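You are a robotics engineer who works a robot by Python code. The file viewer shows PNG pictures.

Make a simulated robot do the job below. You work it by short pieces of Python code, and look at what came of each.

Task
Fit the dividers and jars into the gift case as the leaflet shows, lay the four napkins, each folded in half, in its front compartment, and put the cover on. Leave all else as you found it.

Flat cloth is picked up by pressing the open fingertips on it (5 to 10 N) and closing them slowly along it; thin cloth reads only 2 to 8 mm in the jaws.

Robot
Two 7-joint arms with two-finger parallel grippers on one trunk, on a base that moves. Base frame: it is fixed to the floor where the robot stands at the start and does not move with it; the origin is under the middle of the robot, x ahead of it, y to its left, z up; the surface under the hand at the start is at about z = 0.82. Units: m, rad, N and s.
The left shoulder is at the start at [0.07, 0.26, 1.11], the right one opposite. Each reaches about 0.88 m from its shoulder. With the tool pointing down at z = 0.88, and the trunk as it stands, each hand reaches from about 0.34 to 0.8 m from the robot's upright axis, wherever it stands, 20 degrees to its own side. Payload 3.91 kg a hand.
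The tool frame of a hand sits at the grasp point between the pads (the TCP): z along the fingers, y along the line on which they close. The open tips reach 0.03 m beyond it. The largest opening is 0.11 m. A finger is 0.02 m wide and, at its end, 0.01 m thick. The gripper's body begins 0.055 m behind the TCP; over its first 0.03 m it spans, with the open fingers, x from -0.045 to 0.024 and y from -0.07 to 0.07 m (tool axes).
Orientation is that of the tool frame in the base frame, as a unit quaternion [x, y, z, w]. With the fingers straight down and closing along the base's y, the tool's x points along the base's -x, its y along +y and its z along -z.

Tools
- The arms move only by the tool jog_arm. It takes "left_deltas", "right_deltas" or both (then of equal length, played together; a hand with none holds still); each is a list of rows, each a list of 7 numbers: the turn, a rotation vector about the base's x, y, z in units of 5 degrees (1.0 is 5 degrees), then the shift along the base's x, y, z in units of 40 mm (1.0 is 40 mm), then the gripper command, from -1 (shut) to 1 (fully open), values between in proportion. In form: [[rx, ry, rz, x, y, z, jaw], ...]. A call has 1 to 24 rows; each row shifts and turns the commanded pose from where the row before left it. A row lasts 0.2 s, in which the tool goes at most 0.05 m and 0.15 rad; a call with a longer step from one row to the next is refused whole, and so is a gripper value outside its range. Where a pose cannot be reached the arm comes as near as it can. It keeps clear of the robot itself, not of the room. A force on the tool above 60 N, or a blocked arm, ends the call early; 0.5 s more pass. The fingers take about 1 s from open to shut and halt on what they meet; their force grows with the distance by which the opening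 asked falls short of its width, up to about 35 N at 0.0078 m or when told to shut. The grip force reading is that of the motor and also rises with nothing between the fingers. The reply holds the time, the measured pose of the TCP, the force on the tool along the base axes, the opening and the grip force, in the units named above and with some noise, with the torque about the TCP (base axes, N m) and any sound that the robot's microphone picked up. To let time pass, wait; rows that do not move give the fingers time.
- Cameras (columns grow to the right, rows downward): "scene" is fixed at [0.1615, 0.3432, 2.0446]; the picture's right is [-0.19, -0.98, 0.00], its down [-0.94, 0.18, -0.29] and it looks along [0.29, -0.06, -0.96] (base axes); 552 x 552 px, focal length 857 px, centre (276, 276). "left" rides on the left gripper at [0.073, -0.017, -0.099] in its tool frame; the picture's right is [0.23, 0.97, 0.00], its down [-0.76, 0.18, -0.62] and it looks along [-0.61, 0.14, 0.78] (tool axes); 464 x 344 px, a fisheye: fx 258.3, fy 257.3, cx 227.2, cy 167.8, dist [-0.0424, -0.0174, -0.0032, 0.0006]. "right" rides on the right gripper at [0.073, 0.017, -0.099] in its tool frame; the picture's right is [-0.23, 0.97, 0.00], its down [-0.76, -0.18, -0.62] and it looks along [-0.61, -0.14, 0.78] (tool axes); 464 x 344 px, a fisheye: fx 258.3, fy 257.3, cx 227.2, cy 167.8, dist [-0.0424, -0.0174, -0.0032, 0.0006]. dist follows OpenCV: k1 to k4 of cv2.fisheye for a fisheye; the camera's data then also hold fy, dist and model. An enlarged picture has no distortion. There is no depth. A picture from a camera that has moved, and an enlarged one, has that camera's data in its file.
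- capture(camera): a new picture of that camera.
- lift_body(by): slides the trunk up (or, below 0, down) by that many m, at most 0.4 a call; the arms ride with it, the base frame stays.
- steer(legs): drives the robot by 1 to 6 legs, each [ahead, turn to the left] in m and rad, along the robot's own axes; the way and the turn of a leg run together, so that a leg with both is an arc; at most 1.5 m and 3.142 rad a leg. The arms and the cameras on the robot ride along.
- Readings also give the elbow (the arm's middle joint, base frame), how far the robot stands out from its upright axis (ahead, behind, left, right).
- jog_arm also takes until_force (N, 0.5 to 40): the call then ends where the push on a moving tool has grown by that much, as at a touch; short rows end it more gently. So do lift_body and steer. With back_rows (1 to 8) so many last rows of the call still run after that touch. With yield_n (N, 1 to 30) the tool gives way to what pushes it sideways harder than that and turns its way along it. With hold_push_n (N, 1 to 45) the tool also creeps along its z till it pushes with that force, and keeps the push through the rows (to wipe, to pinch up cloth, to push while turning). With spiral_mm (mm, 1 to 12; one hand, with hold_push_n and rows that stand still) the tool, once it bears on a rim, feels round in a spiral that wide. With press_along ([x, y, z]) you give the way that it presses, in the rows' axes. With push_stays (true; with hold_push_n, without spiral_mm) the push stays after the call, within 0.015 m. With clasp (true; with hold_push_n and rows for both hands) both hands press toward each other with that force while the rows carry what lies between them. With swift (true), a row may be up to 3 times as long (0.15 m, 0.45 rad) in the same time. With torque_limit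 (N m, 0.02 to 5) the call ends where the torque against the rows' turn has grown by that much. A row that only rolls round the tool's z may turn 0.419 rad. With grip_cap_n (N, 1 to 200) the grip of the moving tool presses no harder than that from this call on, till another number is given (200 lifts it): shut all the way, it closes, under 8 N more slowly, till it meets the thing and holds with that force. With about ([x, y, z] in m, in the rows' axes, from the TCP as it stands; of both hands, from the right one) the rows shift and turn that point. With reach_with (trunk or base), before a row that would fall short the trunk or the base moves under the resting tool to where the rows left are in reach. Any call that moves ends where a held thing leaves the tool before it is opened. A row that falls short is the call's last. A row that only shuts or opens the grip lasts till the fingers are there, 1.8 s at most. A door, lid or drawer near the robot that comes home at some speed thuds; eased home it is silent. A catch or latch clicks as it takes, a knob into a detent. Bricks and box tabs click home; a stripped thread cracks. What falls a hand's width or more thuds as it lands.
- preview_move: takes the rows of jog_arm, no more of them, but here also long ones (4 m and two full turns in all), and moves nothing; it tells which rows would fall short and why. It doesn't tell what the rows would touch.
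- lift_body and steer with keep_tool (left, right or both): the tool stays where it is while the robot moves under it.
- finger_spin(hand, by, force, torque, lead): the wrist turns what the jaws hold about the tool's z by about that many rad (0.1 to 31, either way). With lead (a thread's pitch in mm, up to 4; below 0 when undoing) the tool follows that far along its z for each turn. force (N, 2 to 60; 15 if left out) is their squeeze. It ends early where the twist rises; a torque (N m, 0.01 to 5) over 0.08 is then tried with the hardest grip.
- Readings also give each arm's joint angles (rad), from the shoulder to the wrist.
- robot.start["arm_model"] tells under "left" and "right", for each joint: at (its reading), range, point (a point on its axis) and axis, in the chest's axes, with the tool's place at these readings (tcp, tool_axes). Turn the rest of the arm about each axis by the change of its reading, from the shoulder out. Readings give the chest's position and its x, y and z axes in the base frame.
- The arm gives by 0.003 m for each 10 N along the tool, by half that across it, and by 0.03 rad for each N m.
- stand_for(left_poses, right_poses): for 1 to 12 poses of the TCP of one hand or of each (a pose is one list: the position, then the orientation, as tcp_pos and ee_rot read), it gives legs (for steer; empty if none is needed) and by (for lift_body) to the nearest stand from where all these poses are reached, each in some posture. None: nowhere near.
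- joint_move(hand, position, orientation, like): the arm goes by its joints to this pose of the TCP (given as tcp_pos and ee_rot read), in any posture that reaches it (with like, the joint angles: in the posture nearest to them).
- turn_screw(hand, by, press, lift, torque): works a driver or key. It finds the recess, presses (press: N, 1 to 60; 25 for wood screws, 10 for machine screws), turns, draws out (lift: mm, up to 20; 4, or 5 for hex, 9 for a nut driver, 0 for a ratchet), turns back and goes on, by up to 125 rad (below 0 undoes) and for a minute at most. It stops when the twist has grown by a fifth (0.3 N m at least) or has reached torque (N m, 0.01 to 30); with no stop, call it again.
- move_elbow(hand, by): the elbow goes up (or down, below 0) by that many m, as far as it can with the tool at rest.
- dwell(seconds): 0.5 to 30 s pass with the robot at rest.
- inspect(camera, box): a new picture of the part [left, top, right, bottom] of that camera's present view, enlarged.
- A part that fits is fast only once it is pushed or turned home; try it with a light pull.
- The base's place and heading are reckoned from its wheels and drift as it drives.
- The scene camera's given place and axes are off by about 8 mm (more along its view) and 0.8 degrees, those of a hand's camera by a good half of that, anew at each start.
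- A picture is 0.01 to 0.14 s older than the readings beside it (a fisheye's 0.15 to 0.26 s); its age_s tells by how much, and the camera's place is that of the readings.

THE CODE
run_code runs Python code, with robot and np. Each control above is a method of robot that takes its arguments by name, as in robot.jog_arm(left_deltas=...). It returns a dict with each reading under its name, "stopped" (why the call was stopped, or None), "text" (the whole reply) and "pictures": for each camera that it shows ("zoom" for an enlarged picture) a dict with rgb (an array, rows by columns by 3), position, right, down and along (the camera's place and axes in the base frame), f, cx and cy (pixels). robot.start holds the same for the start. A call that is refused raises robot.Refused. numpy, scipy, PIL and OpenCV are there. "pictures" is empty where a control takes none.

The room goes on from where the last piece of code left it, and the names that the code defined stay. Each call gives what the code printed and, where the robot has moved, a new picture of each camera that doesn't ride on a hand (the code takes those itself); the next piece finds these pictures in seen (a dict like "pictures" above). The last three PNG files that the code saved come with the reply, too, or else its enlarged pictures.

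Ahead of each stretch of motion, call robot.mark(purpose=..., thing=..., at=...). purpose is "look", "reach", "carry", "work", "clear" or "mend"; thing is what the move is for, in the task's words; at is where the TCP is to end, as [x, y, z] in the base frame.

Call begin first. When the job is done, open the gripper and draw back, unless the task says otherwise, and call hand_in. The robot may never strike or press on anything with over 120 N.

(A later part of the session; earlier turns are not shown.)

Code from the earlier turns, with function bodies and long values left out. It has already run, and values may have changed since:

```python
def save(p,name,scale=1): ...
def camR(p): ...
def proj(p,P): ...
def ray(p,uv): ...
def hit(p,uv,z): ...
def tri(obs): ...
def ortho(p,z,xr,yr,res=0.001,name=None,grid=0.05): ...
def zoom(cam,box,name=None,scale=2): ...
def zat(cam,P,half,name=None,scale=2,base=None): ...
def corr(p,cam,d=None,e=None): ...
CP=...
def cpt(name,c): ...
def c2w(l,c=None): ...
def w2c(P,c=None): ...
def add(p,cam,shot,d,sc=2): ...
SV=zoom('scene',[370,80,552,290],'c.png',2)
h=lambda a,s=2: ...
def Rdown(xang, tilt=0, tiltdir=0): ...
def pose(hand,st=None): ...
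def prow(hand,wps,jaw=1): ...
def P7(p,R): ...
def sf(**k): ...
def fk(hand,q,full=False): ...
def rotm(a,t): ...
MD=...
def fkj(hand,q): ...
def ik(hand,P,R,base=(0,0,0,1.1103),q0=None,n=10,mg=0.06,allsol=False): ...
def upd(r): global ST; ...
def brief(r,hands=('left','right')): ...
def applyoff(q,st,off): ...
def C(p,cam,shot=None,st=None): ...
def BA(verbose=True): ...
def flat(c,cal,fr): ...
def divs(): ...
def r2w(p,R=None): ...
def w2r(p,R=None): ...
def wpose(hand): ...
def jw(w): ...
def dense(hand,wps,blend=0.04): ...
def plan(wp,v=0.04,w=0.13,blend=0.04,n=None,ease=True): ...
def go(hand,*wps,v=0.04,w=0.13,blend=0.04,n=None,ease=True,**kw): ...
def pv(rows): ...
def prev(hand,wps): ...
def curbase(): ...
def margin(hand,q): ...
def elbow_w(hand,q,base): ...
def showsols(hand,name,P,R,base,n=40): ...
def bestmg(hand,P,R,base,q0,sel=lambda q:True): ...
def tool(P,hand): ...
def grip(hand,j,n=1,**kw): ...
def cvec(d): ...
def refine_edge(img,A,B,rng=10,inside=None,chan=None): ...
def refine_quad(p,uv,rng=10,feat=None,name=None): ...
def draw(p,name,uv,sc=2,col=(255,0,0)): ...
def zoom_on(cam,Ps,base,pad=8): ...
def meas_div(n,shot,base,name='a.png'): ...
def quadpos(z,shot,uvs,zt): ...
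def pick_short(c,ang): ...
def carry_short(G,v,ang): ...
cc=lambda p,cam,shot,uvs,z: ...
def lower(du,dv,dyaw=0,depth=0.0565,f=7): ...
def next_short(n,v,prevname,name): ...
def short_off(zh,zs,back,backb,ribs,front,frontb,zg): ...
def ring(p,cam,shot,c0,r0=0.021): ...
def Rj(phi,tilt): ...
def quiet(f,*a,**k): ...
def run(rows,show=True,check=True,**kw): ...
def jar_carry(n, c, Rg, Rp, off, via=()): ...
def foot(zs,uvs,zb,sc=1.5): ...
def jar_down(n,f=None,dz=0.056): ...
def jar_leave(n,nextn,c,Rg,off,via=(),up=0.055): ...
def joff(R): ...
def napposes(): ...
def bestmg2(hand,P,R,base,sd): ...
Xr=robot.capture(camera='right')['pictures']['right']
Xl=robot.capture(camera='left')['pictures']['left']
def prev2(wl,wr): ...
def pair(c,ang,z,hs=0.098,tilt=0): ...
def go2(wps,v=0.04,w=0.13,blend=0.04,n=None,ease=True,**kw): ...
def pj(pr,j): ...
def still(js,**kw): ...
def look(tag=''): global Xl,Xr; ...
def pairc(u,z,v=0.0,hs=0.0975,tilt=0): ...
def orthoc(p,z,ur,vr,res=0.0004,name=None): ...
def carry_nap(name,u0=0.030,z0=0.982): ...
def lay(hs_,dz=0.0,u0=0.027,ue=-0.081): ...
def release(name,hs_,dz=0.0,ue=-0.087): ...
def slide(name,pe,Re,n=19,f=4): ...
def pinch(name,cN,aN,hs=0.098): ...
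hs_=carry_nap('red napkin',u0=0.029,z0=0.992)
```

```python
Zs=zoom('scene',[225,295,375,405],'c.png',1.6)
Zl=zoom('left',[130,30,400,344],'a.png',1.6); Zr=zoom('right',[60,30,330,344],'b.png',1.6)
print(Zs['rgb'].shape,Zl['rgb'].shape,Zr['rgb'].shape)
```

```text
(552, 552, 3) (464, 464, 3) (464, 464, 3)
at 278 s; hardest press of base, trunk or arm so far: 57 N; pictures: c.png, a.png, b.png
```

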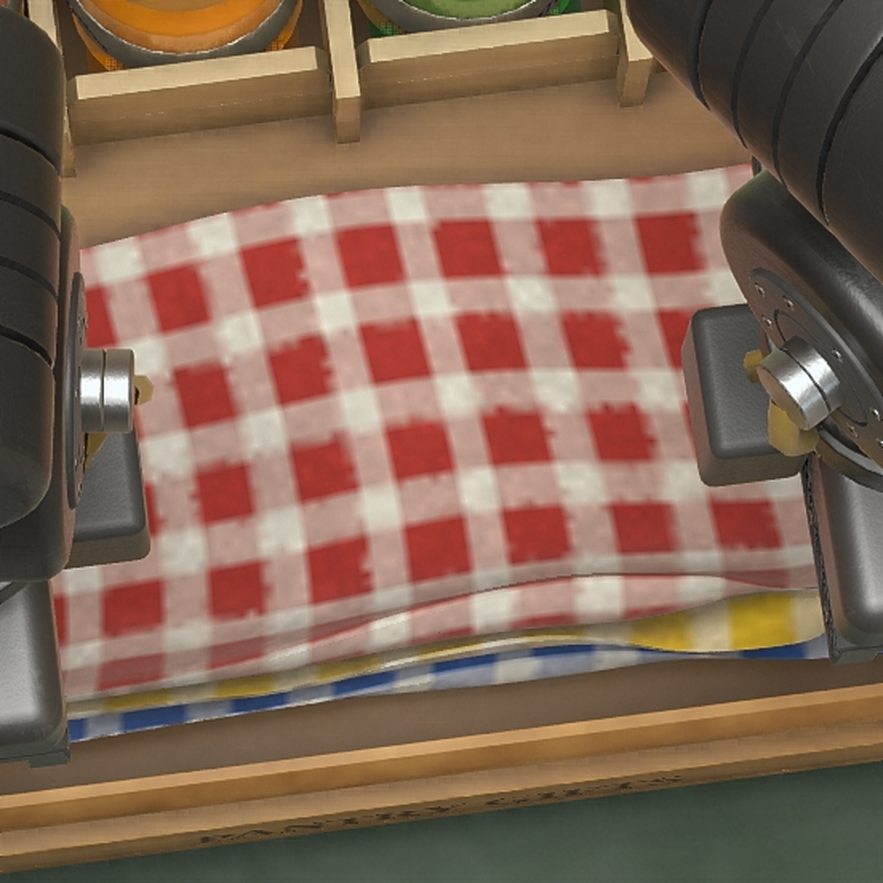

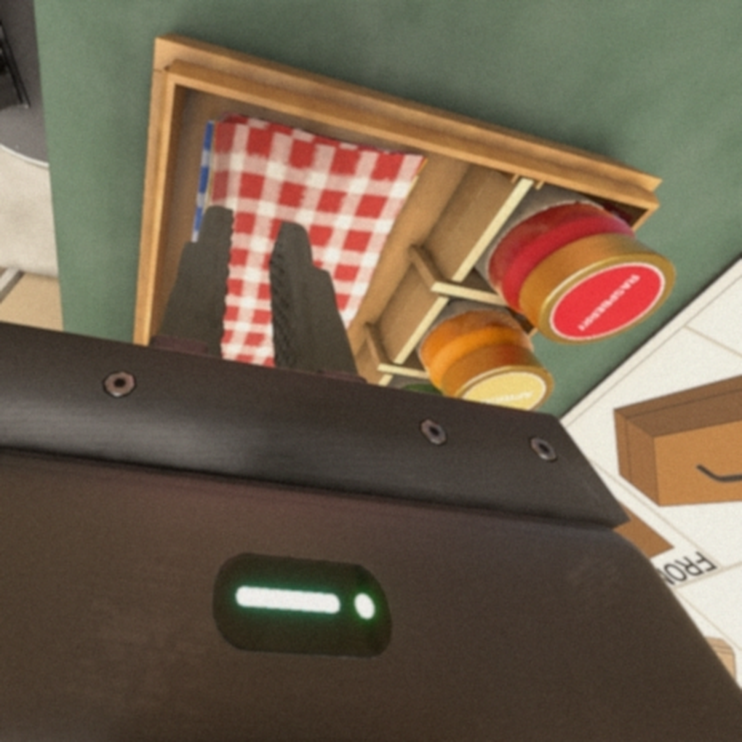

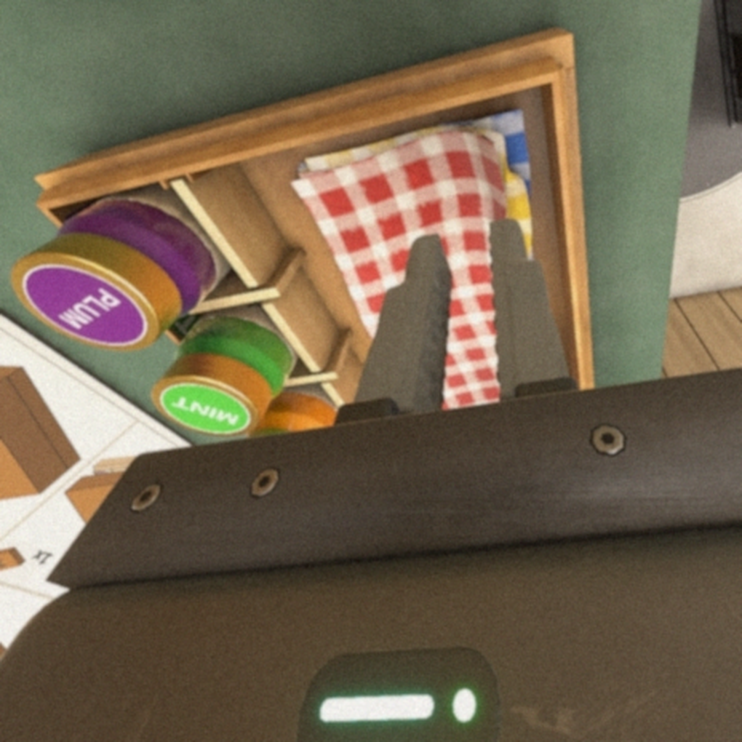

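```python
Zr2=zoom('right',[130,50,260,180]); Zl2=zoom('left',[190,45,320,175])
ims=[]
for z in (0.86,):
    A=orthoc(C(Zs,'scene'),z,(-0.125,0.02),(-0.145,0.145),0.0003)
    B=orthoc(C(Zr2,'right'),z,(-0.125,0.02),(-0.145,0.145),0.0003)
    D_=orthoc(C(Zl2,'left'),z,(-0.125,0.02),(-0.145,0.145),0.0003)
A.save('a.png');B.save('b.png');D_.save('c.png')
print(C(Zs,'scene')['position'],C(Zr2,'right')['position'],C(Zl2,'left')['position'])
```

```text
[0.16199995 0.34409059 2.06053795] [0.33477341 0.11673163 1.04398809] [0.36220617 0.4650086  1.05037306]
at 278 s; hardest press of base, trunk or arm so far: 57 N; pictures: a.png, b.png, c.png
```

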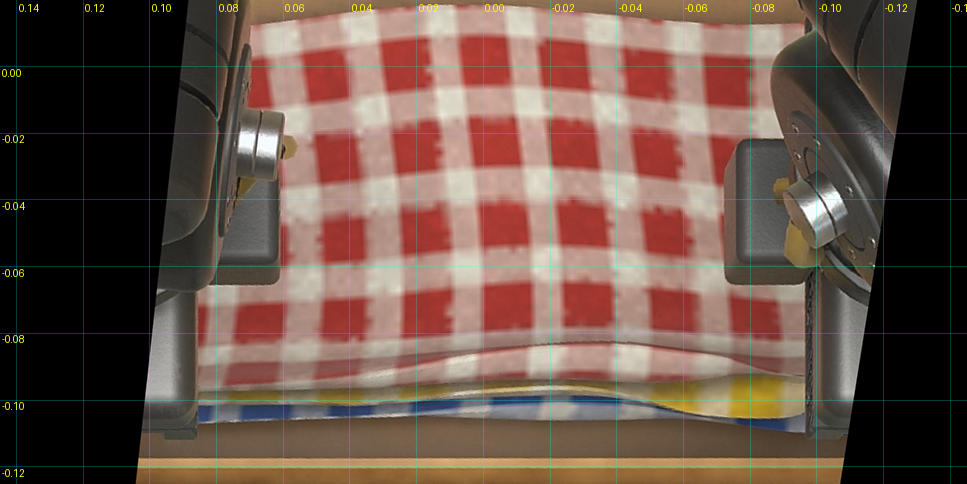

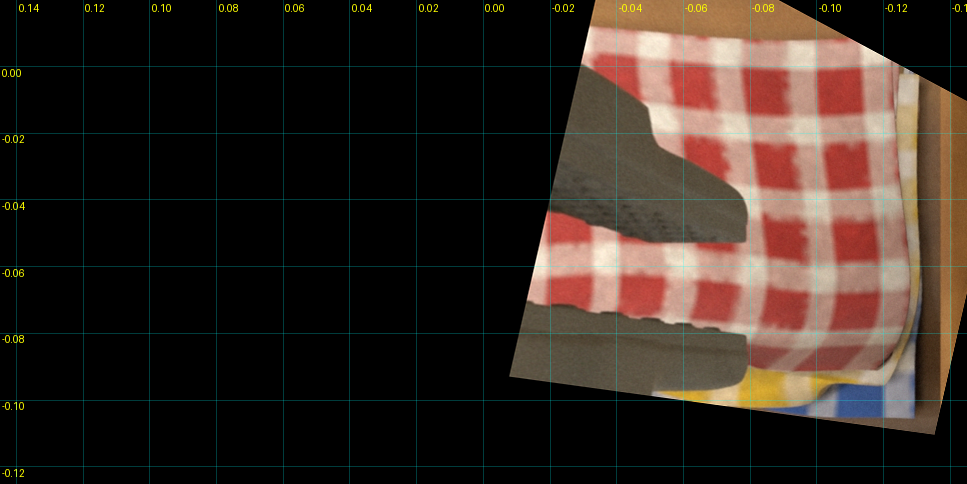

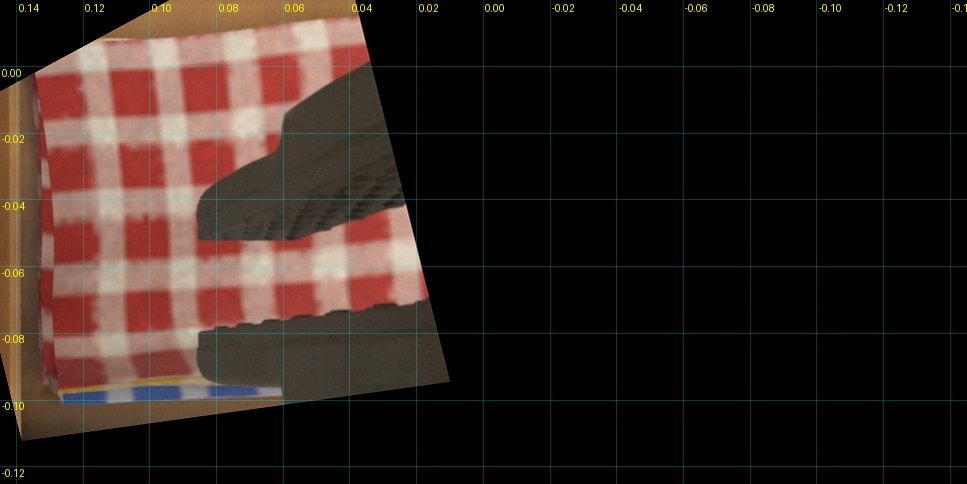

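```python
print(type(SV), SV.keys() if isinstance(SV,dict) else '')
save(SV,'a.png',1.6)
zoom('scene',[130,20,430,180],'b.png',1.8)
Rr=Rdown(-94.4); 
wl=[(np.array([0.385,0.44,1.0]),Rdown(86,8,-94),jw(0.02)),(np.array([0.43,0.62,1.0]),Rdown(86,25,-94),jw(0.02))]
wr=[(np.array([0.385,0.12,1.01]),Rr,jw(0.03)),(np.array([0.585,-0.175,1.03]),Rr,jw(0.06))]
rows=plan({'left':wl,'right':wr},v=0.04,blend=0.04)
pv(rows)
b=curbase(); print(b)
q=robot.start['right_joint angles']
st=robot.dwell if False else None
qr=np.array([1.65,0.54,-2.15,2.48,-1.16,-0.38,2.1]); ql=np.array([1.6,-0.16,-1.93,1.83,-1.21,-0.07,1.72])
print(MD['right']['rg'])
for P in ([0.385,0.12,1.01],[0.48,-0.03,1.02],[0.585,-0.175,1.03],[0.585,-0.175,0.93],[0.585,-0.175,1.05],[0.5,0.05,1.05],[0.4414,0.2835,1.05],[0.4414,0.2835,0.96]):
    e,qr=ik('right',P,Rr,b,q0=qr,n=1); print(P,round(e,4),qr.round(2))
for w_ in wl:
    e,ql=ik('left',w_[0],w_[1],b,q0=ql,n=1); print(round(e,4),ql.round(2))
```

```text
<class 'dict'> dict_keys(['position', 'right', 'down', 'along', 'f', 'cx', 'cy', 'age_s', 'rgb'])
every row is in reach 13
(np.float64(-0.0006000805922717306), np.float64(0.35598286347658264), np.float64(11.116224953227537), np.float64(1.3002))
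[[-1.15192  2.96706]
 [-0.40143  2.56563]
 [-2.56563  2.56563]
 [ 0.03491  2.51327]
 [-1.46608  1.46608]
 [-2.00713  2.00713]
 [-3.00197  3.00197]]
[0.385, 0.12, 1.01] 0.0122 [ 2.06  0.7  -2.51  2.45 -0.89 -0.14  1.78]
[0.48, -0.03, 1.02] 0.0 [ 2.19  1.15 -2.5   2.07 -1.16  0.05  1.08]
[0.585, -0.175, 1.03] 0.0 [ 2.08  1.1  -2.51  1.31 -1.16  0.33  0.45]
[0.585, -0.175, 0.93] 0.0 [ 1.79  1.06 -2.48  1.24 -0.91  0.32  0.51]
[0.585, -0.175, 1.05] 0.0001 [ 2.13  1.09 -2.51  1.31 -1.21  0.34  0.44]
[0.5, 0.05, 1.05] 0.0001 [ 2.1   0.97 -2.3   2.1  -1.19  0.11  1.32]
[0.4414, 0.2835, 1.05] 0.0001 [ 1.96  0.35 -2.07  2.2  -1.07  0.1   2.04]
[0.4414, 0.2835, 0.96] 0.0003 [ 1.76  0.32 -2.16  2.1  -1.02 -0.1   1.97]
0.0 [ 1.67  0.09 -1.85  2.   -1.15 -0.02  1.63]
0.0 [ 1.62  0.69 -1.86  1.9  -0.96  0.21  0.96]
at 278 s; hardest press of base, trunk or arm so far: 57 N; pictures: scene, a.png, b.png
```

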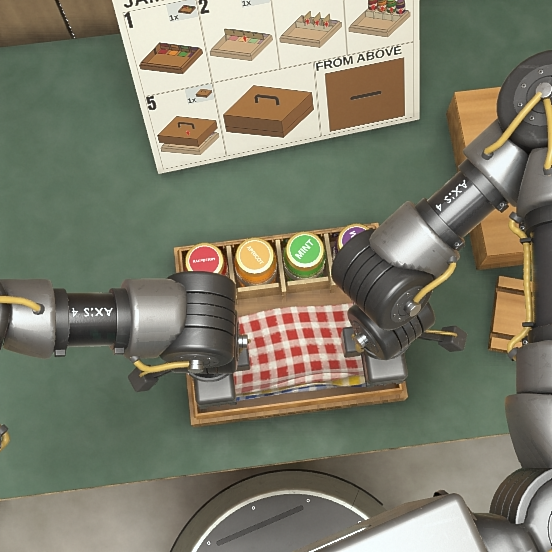

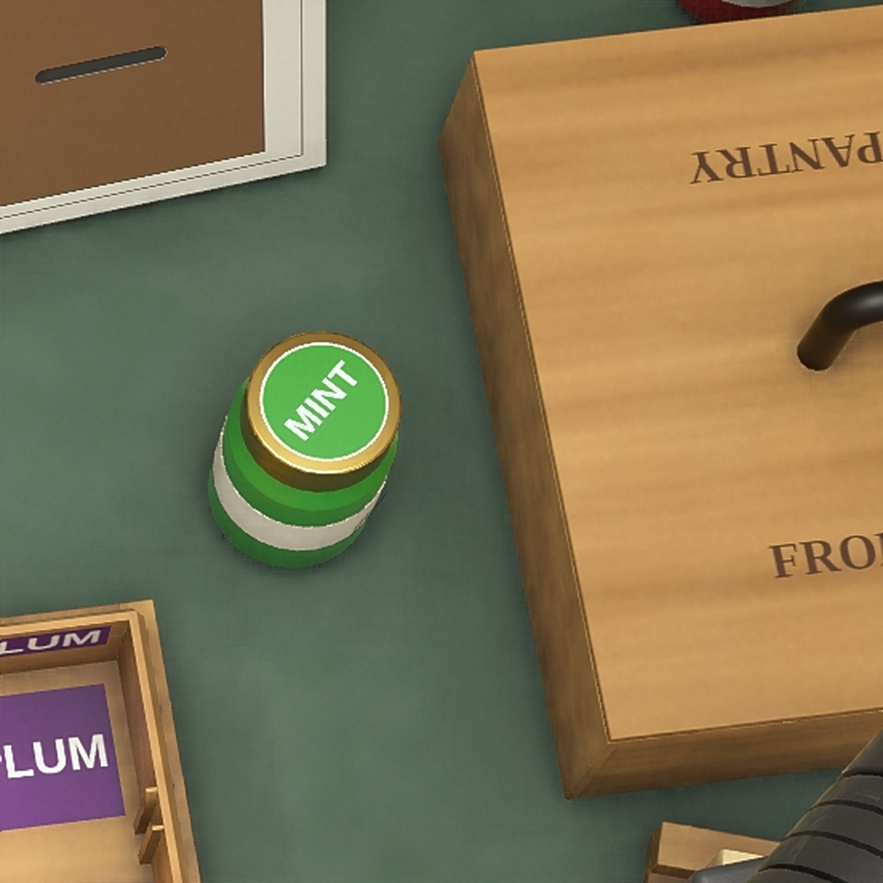

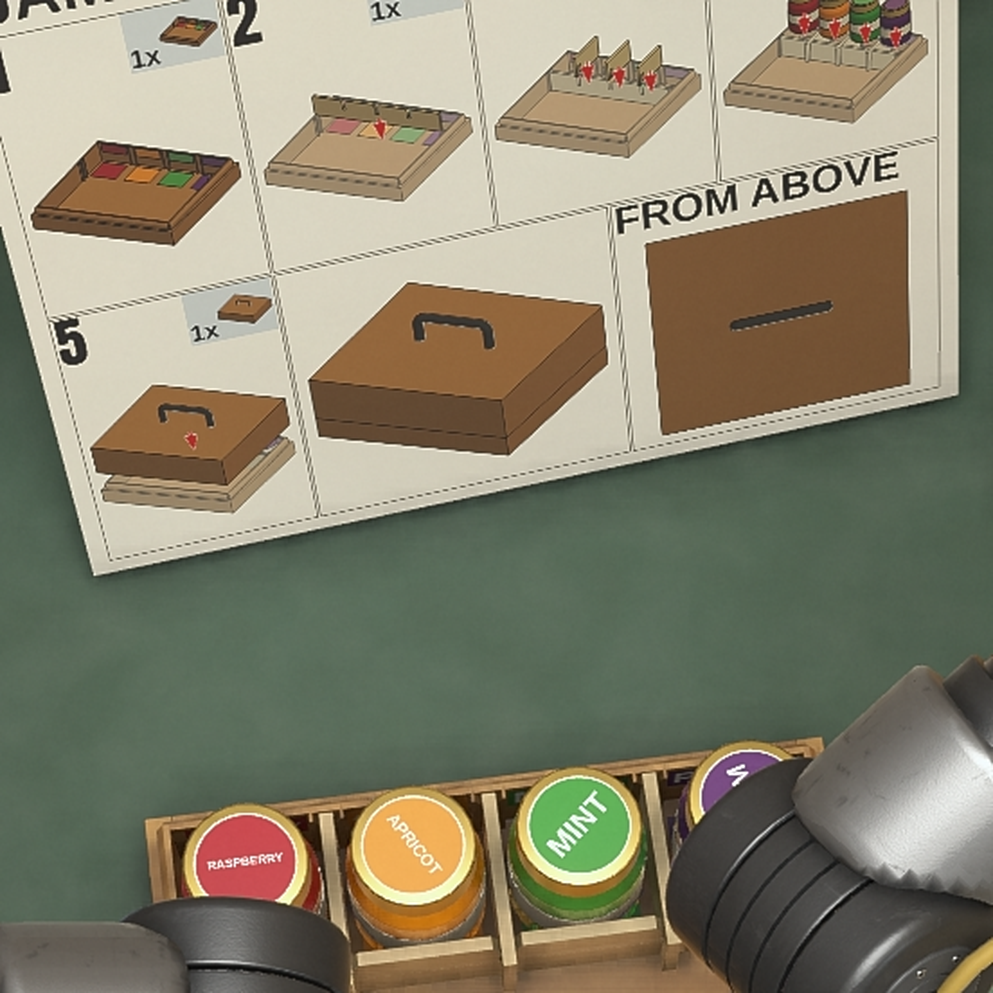

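```python
wl=[(np.array([0.39,0.44,1.0]),Rdown(86,8,-94),jw(0.02)),(np.array([0.43,0.62,1.0]),Rdown(86,25,-94),jw(0.02))]
wr=[(np.array([0.42,0.15,1.0]),Rr,jw(0.025)),(np.array([0.583,-0.165,1.03]),Rr,jw(0.055))]
rows=plan({'left':wl,'right':wr},v=0.04,blend=0.04)
robot.mark(purpose='reach',thing='cover',at=[0.583,-0.165,1.03])
r=run(rows)
look()
Xr_c1=Xr; Xl_c1=Xl
Zc=zoom('scene',[160,205,420,435],'c.png',1.8)
```

```text
t=280.6 left w-pos=[0.4303 0.6203 0.9994] xang=85.8 z=[-0.032 -0.42  -0.907] F=[-0.5, -0.2, -0.3] T=[-0.01, -0.05, 0.0] w=0.0200 g=0.1 q=[ 1.62  0.69 -1.87  1.9  -0.95  0.21  0.96] elbow=[0.287, 0.891, 1.307]
t=280.6 right w-pos=[ 0.5833 -0.1653  1.0293] xang=-94.5 z=[-0.001  0.004 -1.   ] F=[0.1, 0.0, 0.7] T=[0.02, 0.0, 0.0] w=0.0550 g=0.0 q=[ 1.98  1.14 -2.29  1.32 -1.28  0.25  0.43] elbow=[0.351, -0.188, 1.353]
at 281 s; hardest press of base, trunk or arm so far: 57 N; pictures: scene, a.png, b.png, c.png
```

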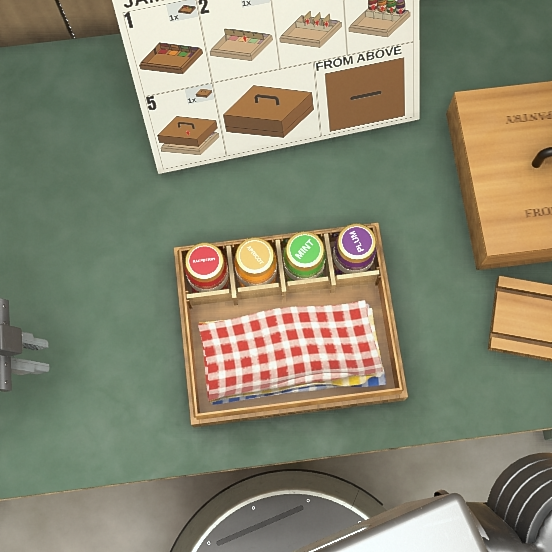

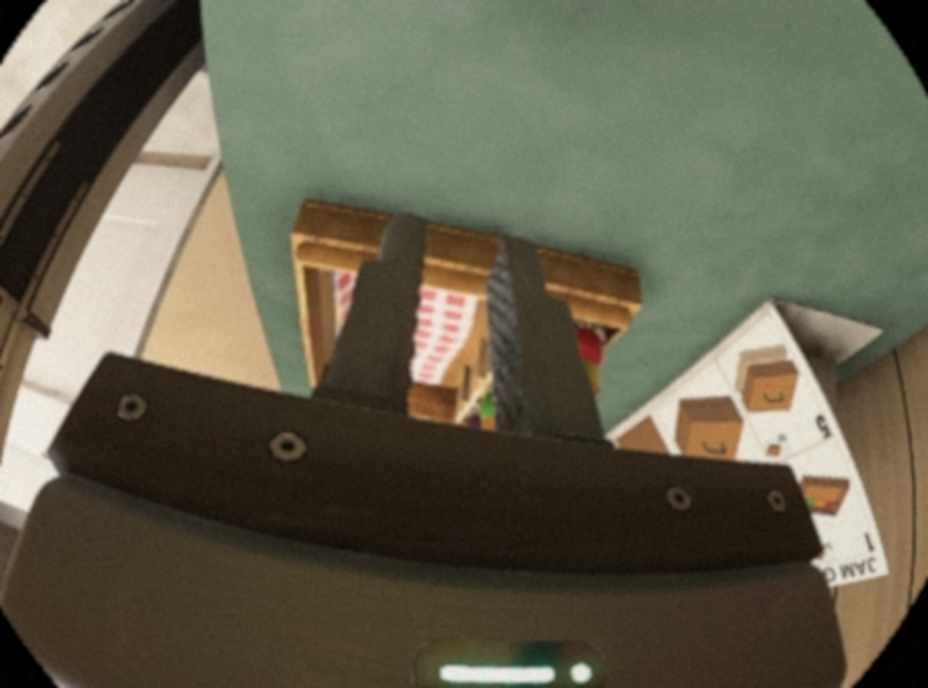

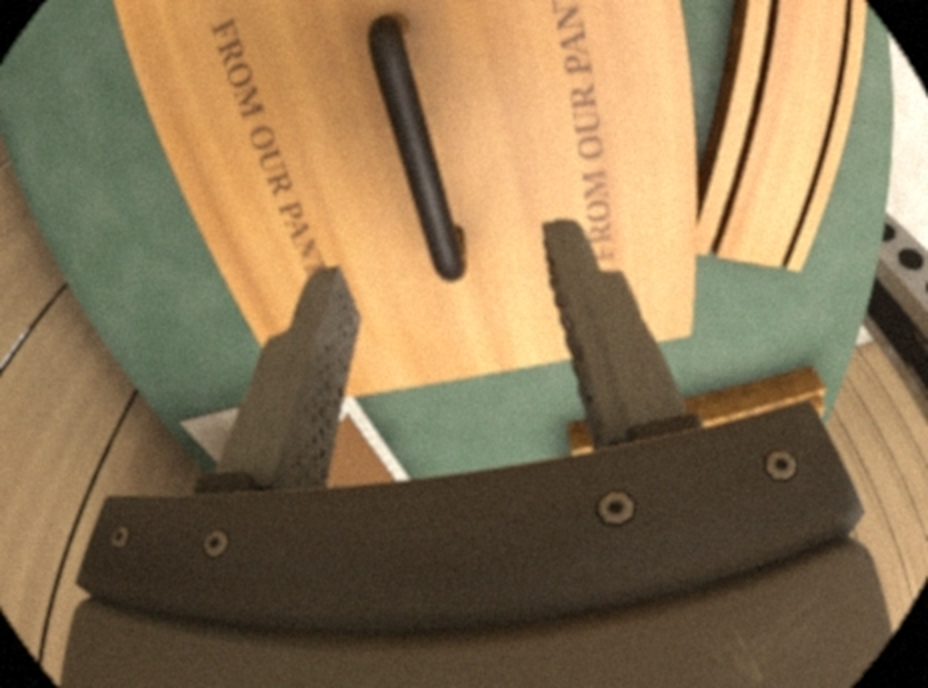

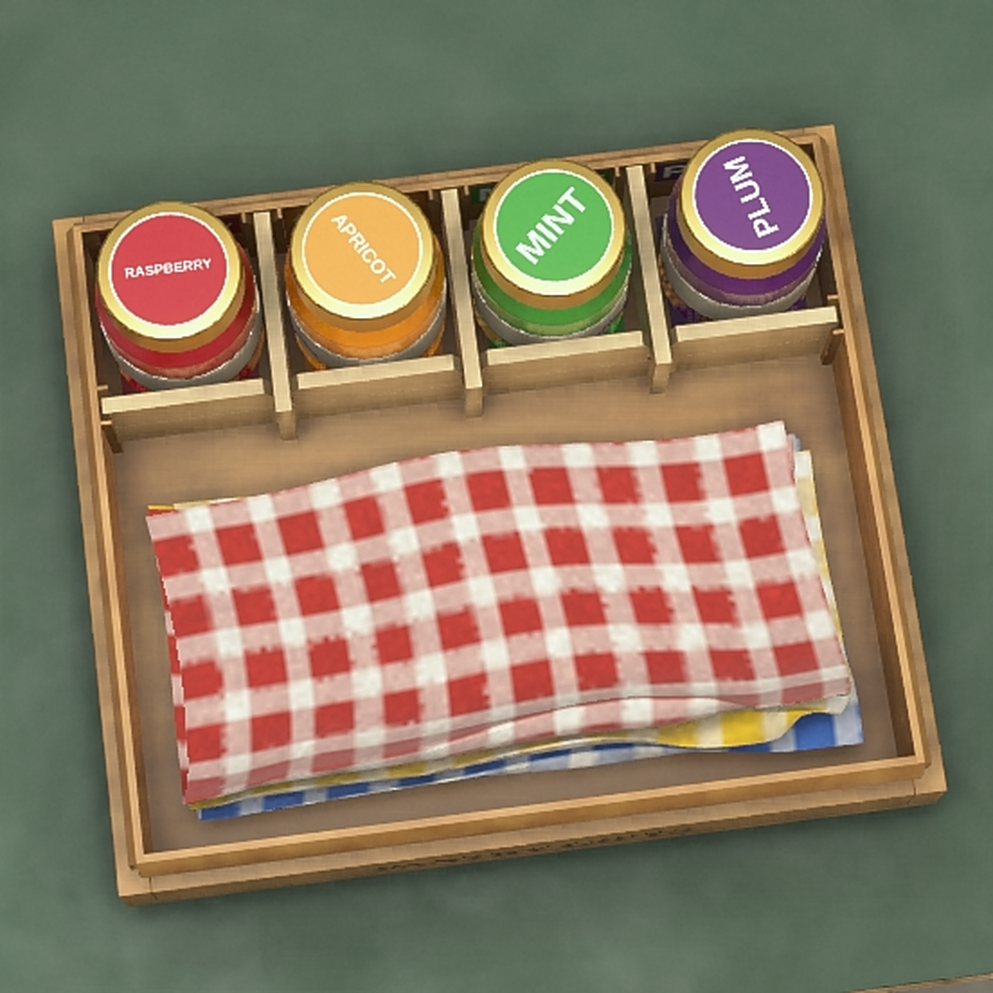

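```python
Sv2=zoom('scene',[400,70,552,285],'a.png',1.8)
Zh=zoom('right',[140,0,300,160],'b.png',2)
Zk=zoom('right',[60,20,380,260],'c.png',2)
ortho(C(Xr,'right'),0.894,(0.42,0.76),(-0.33,0.03),0.0004,'d.png',0.02);
```

```text
at 281 s; hardest press of base, trunk or arm so far: 57 N; pictures: b.png, c.png, d.png
```

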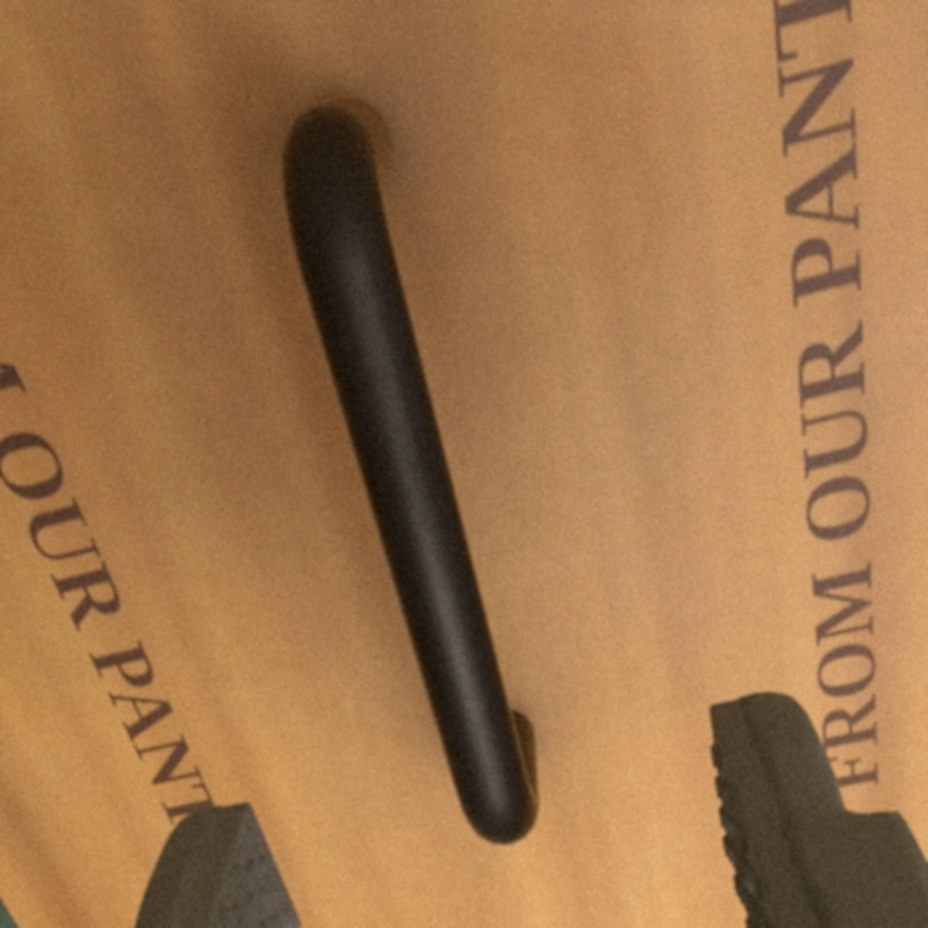

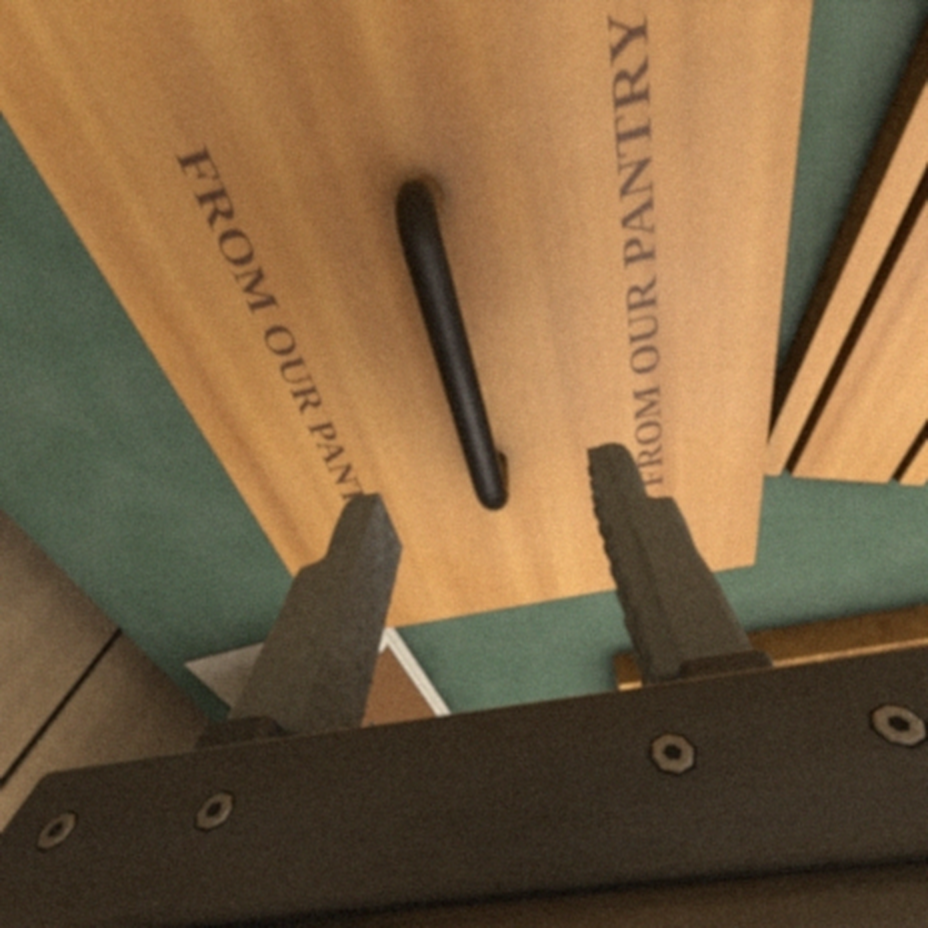

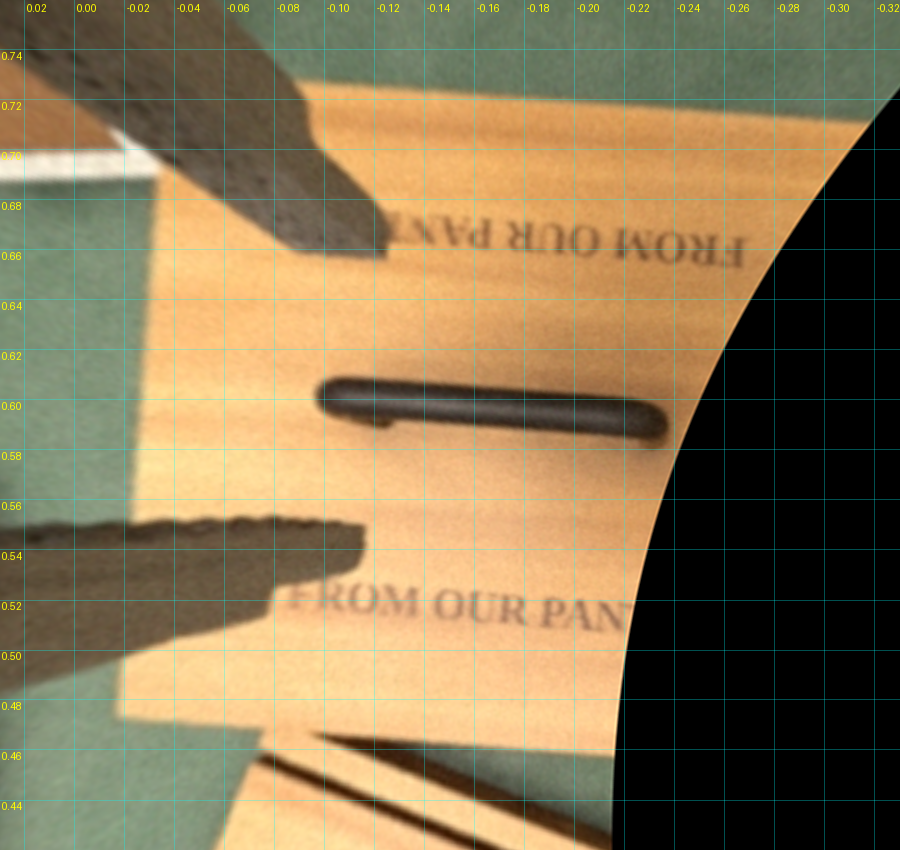

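```python
save(Sv2,'a.png',1.8)
ortho(C(Sv2,'scene'),0.894,(0.42,0.76),(-0.33,0.03),0.0004,'e.png',0.02);
print(CP)
```

```text
{'cx': np.float64(0.44138408520750955), 'cy': np.float64(0.2835339199071187), 'yaw': np.float64(-0.06941452788723124), 'zf': np.float64(0.8291254806725703), 'W': np.float64(0.1410641304432691), 'D': np.float64(0.1191024354367), 'Ht': np.float64(0.04338988668583253), 'Hs': np.float64(0.027299049790922923), 't': np.float64(0.011900738386947258), 'lu': np.float64(0.02490239725474554), 'lv': np.float64(0.026937482493566527), 'lc': np.float64(0.08617461535710876), 'pitch': np.float64(0.07204910534548835), 'su': np.float64(0.05009715198882766), 'rg': np.float64(0.006886933679963347), 'rd': np.float64(0.003772334025325682), 'z0': np.float64(-0.005399570903419337)}
at 281 s; hardest press of base, trunk or arm so far: 57 N; pictures: a.png, e.png
```

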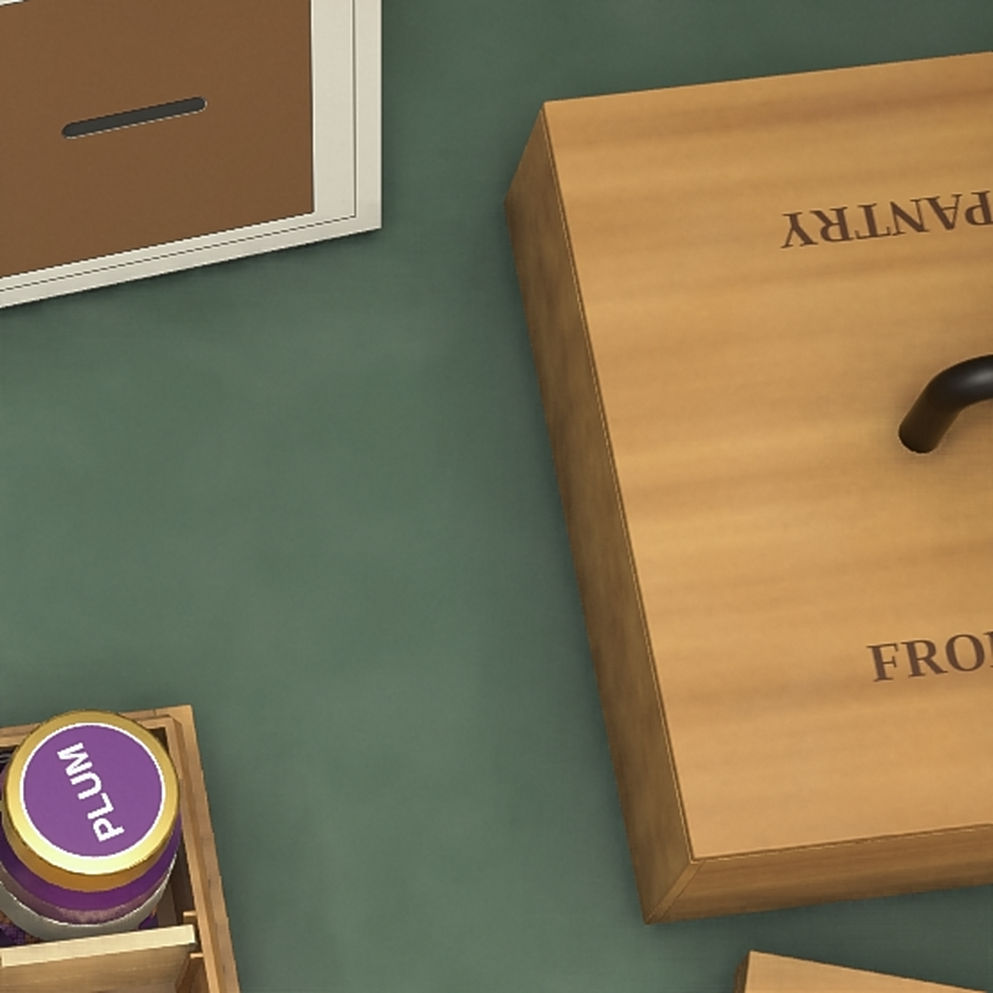

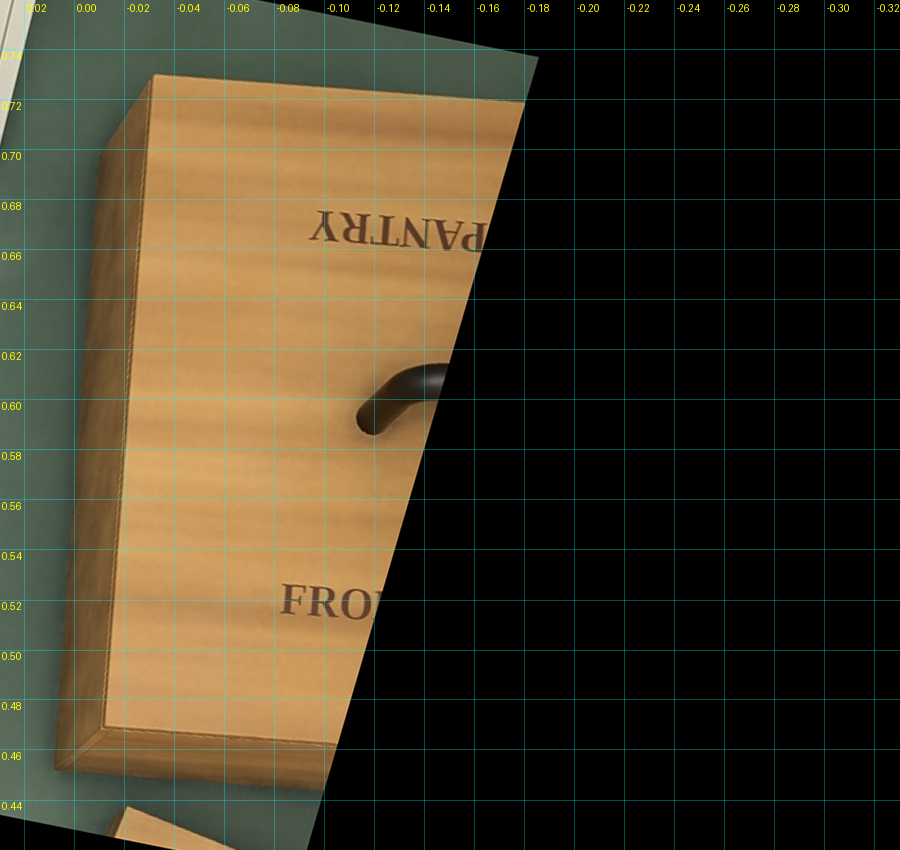

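```python
from scipy.ndimage import map_coordinates, gaussian_filter1d
Cs=C(Sv2,'scene'); Ck=C(Zk,'right'); Ch=C(Zh,'right')
for nm,b_,t_ in (('FL',(646,923),(693,860)),('BL',(505,205),(544,102))):
    Pb=hit(Cs,h(b_,1.8),0.821)
    zs=np.linspace(0.87,0.92,101); d=[np.linalg.norm(hit(Cs,h(t_,1.8),z)[:2]-Pb[:2]) for z in zs]
    print(nm,Pb.round(4),zs[np.argmin(d)],min(d))
print(tri([(Cs,h((693,860),1.8)),(Ck,h((754,564),2))]))
def edgefit(p,a,b,n=25,hw=6,feat=lambda im:im[...,0]-im[...,1]):
    im=feat(np.asarray(p['rgb']).astype(float)); a=np.array(a,float); b=np.array(b,float); d=(b-a)/np.linalg.norm(b-a); nn=np.array([-d[1],d[0]]); out=[]
    s=np.arange(-hw,hw+.01,.1)
    for t in np.linspace(0,1,n):
        c=a+(b-a)*t; prof=0
        for k in (-2,-1,0,1,2):
            P=c+k*d+s[:,None]*nn-0.5; prof=prof+map_coordinates(im,[P[:,1],P[:,0]],order=1,mode='nearest')
        g=np.abs(gaussian_filter1d(prof,8,order=1)); out.append(c+s[np.argmax(g)]*nn)
    return np.array(out)
eF=edgefit(Ck,h((812,10)),h((795,200)),12); eF2=edgefit(Ck,h((764,490)),h((756,550)),5)
eB=edgefit(Ck,h((10,130)),h((285,560)),25)
eL=np.r_[edgefit(Ck,h((410,623)),h((600,591)),12),edgefit(Ck,h((725,568)),h((745,565)),2)]
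draw(Zk,'a.png',np.r_[eF,eF2,eB,eL])
for z in (0.890,0.892,0.894):
    L={}
    for nm,e in (('F',np.r_[eF,eF2]),('B',eB),('L',eL)):
        P=np.array([hit(Ck,u,z)[:2] for u in e]); m=P.mean(0); d=np.linalg.svd(P-m)[2][0]; L[nm]=(m,d,np.abs((P-m)@[-d[1],d[0]]).max())
    ang=[np.degrees(np.arctan(-L[k][1][0]/L[k][1][1])) for k in 'FB']+[np.degrees(np.arctan(L['L'][1][1]/L['L'][1][0]))]
    ya=np.radians(np.mean(ang[:2])); eu=np.array([np.cos(ya),np.sin(ya)]); ev=np.array([-eu[1],eu[0]])
    uF,uB,vL=L['F'][0]@eu,L['B'][0]@eu,L['L'][0]@ev
    print(z,np.round(ang,2),'depth',round(uB-uF,4),'centre',((uF+uB)/2*eu+(vL-0.153)*ev).round(4),[round(L[k][2],4) for k in 'FBL'])
    print('  feet',hit(Ch,h((353,135)),z).round(4),hit(Ch,h((505,735)),z).round(4),hit(Cs,h((919,436),1.8),z).round(4))
```

```text
FL [ 0.4706 -0.0129  0.821 ] 0.8885000000000001 7.93347772062232e-05
BL [ 0.7301 -0.0321  0.821 ] 0.8935 0.0004095568413921627
(array([ 0.47065767, -0.0122608 ,  0.89024901]), [0.0004604605101060617, 0.0004604605101061425])
0.89 [-4.31 -4.18 -4.2 ] depth 0.2651 centre [ 0.5912 -0.1731] [np.float64(0.0002), np.float64(0.0002), np.float64(0.0004)]
  feet [ 0.5859 -0.2318  0.89  ] [ 0.5949 -0.1198  0.89  ] [ 0.5935 -0.1202  0.89  ]
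0.892 [-4.31 -4.18 -4.2 ] depth 0.2628 centre [ 0.5908 -0.175 ] [np.float64(0.0002), np.float64(0.0002), np.float64(0.0003)]
  feet [ 0.5856 -0.2319  0.892 ] [ 0.5946 -0.1208  0.892 ] [ 0.5927 -0.1194  0.892 ]
0.894 [-4.31 -4.18 -4.2 ] depth 0.2606 centre [ 0.5904 -0.1768] [np.float64(0.0002), np.float64(0.0002), np.float64(0.0003)]
  feet [ 0.5854 -0.2319  0.894 ] [ 0.5943 -0.1218  0.894 ] [ 0.592  -0.1186  0.894 ]
at 281 s; hardest press of base, trunk or arm so far: 57 N; pictures: a.png
```

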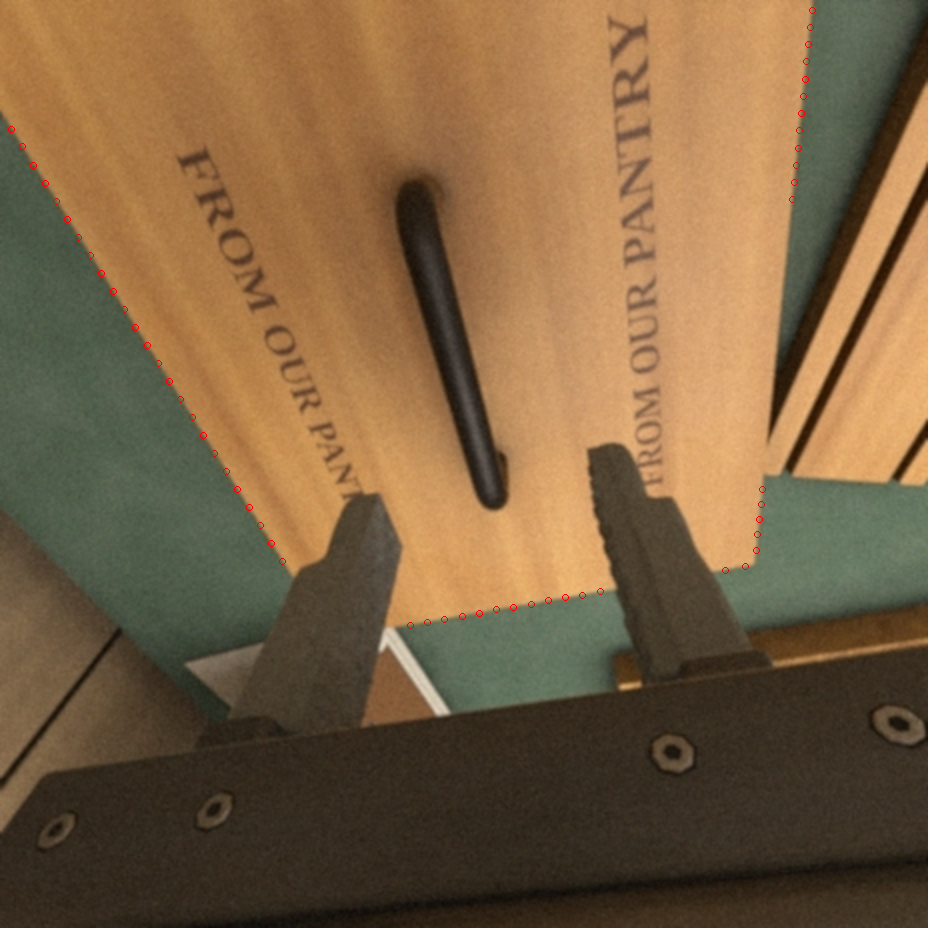

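```python
Rr=Rdown(-94.22); Pg=np.array([0.5904,-0.1757,0.932])
robot.mark(purpose='reach',thing='cover',at=[float(x) for x in Pg])
r=go('right',(Pg+[0,0,0.05],Rr,jw(0.05)),(Pg,Rr,jw(0.036)),v=0.03,blend=0.02)
if r and not r['stopped'] and abs(r['right_force'][2])<4:
    r=run({'right':[[0,0,0,0,0,0,-1.0]]},check=False,grip_cap_n=200)
look(); Xr_c2=Xr
Zg=zoom('right',[60,20,380,260],'a.png',2)
```

```text
t=282.2 right w-pos=[ 0.59   -0.1752  0.9326] xang=-93.9 z=[-0.002 -0.004 -1.   ] F=[-0.2, 0.0, 0.3] T=[0.0, -0.03, 0.01] w=0.0359 g=0.0 q=[ 1.63  1.1  -2.14  1.16 -1.1   0.22  0.37] elbow=[0.371, -0.175, 1.295]
t=282.9 right w-pos=[ 0.59   -0.1755  0.9321] xang=-93.9 z=[-0.003 -0.003 -1.   ] F=[-0.6, -0.1, 0.1] T=[-0.03, 0.02, -0.04] w=0.0133 g=35.1 q=[ 1.63  1.1  -2.14  1.16 -1.1   0.22  0.37] elbow=[0.371, -0.175, 1.295]
at 283 s; hardest press of base, trunk or arm so far: 57 N; pictures: scene, b.png, a.png
```

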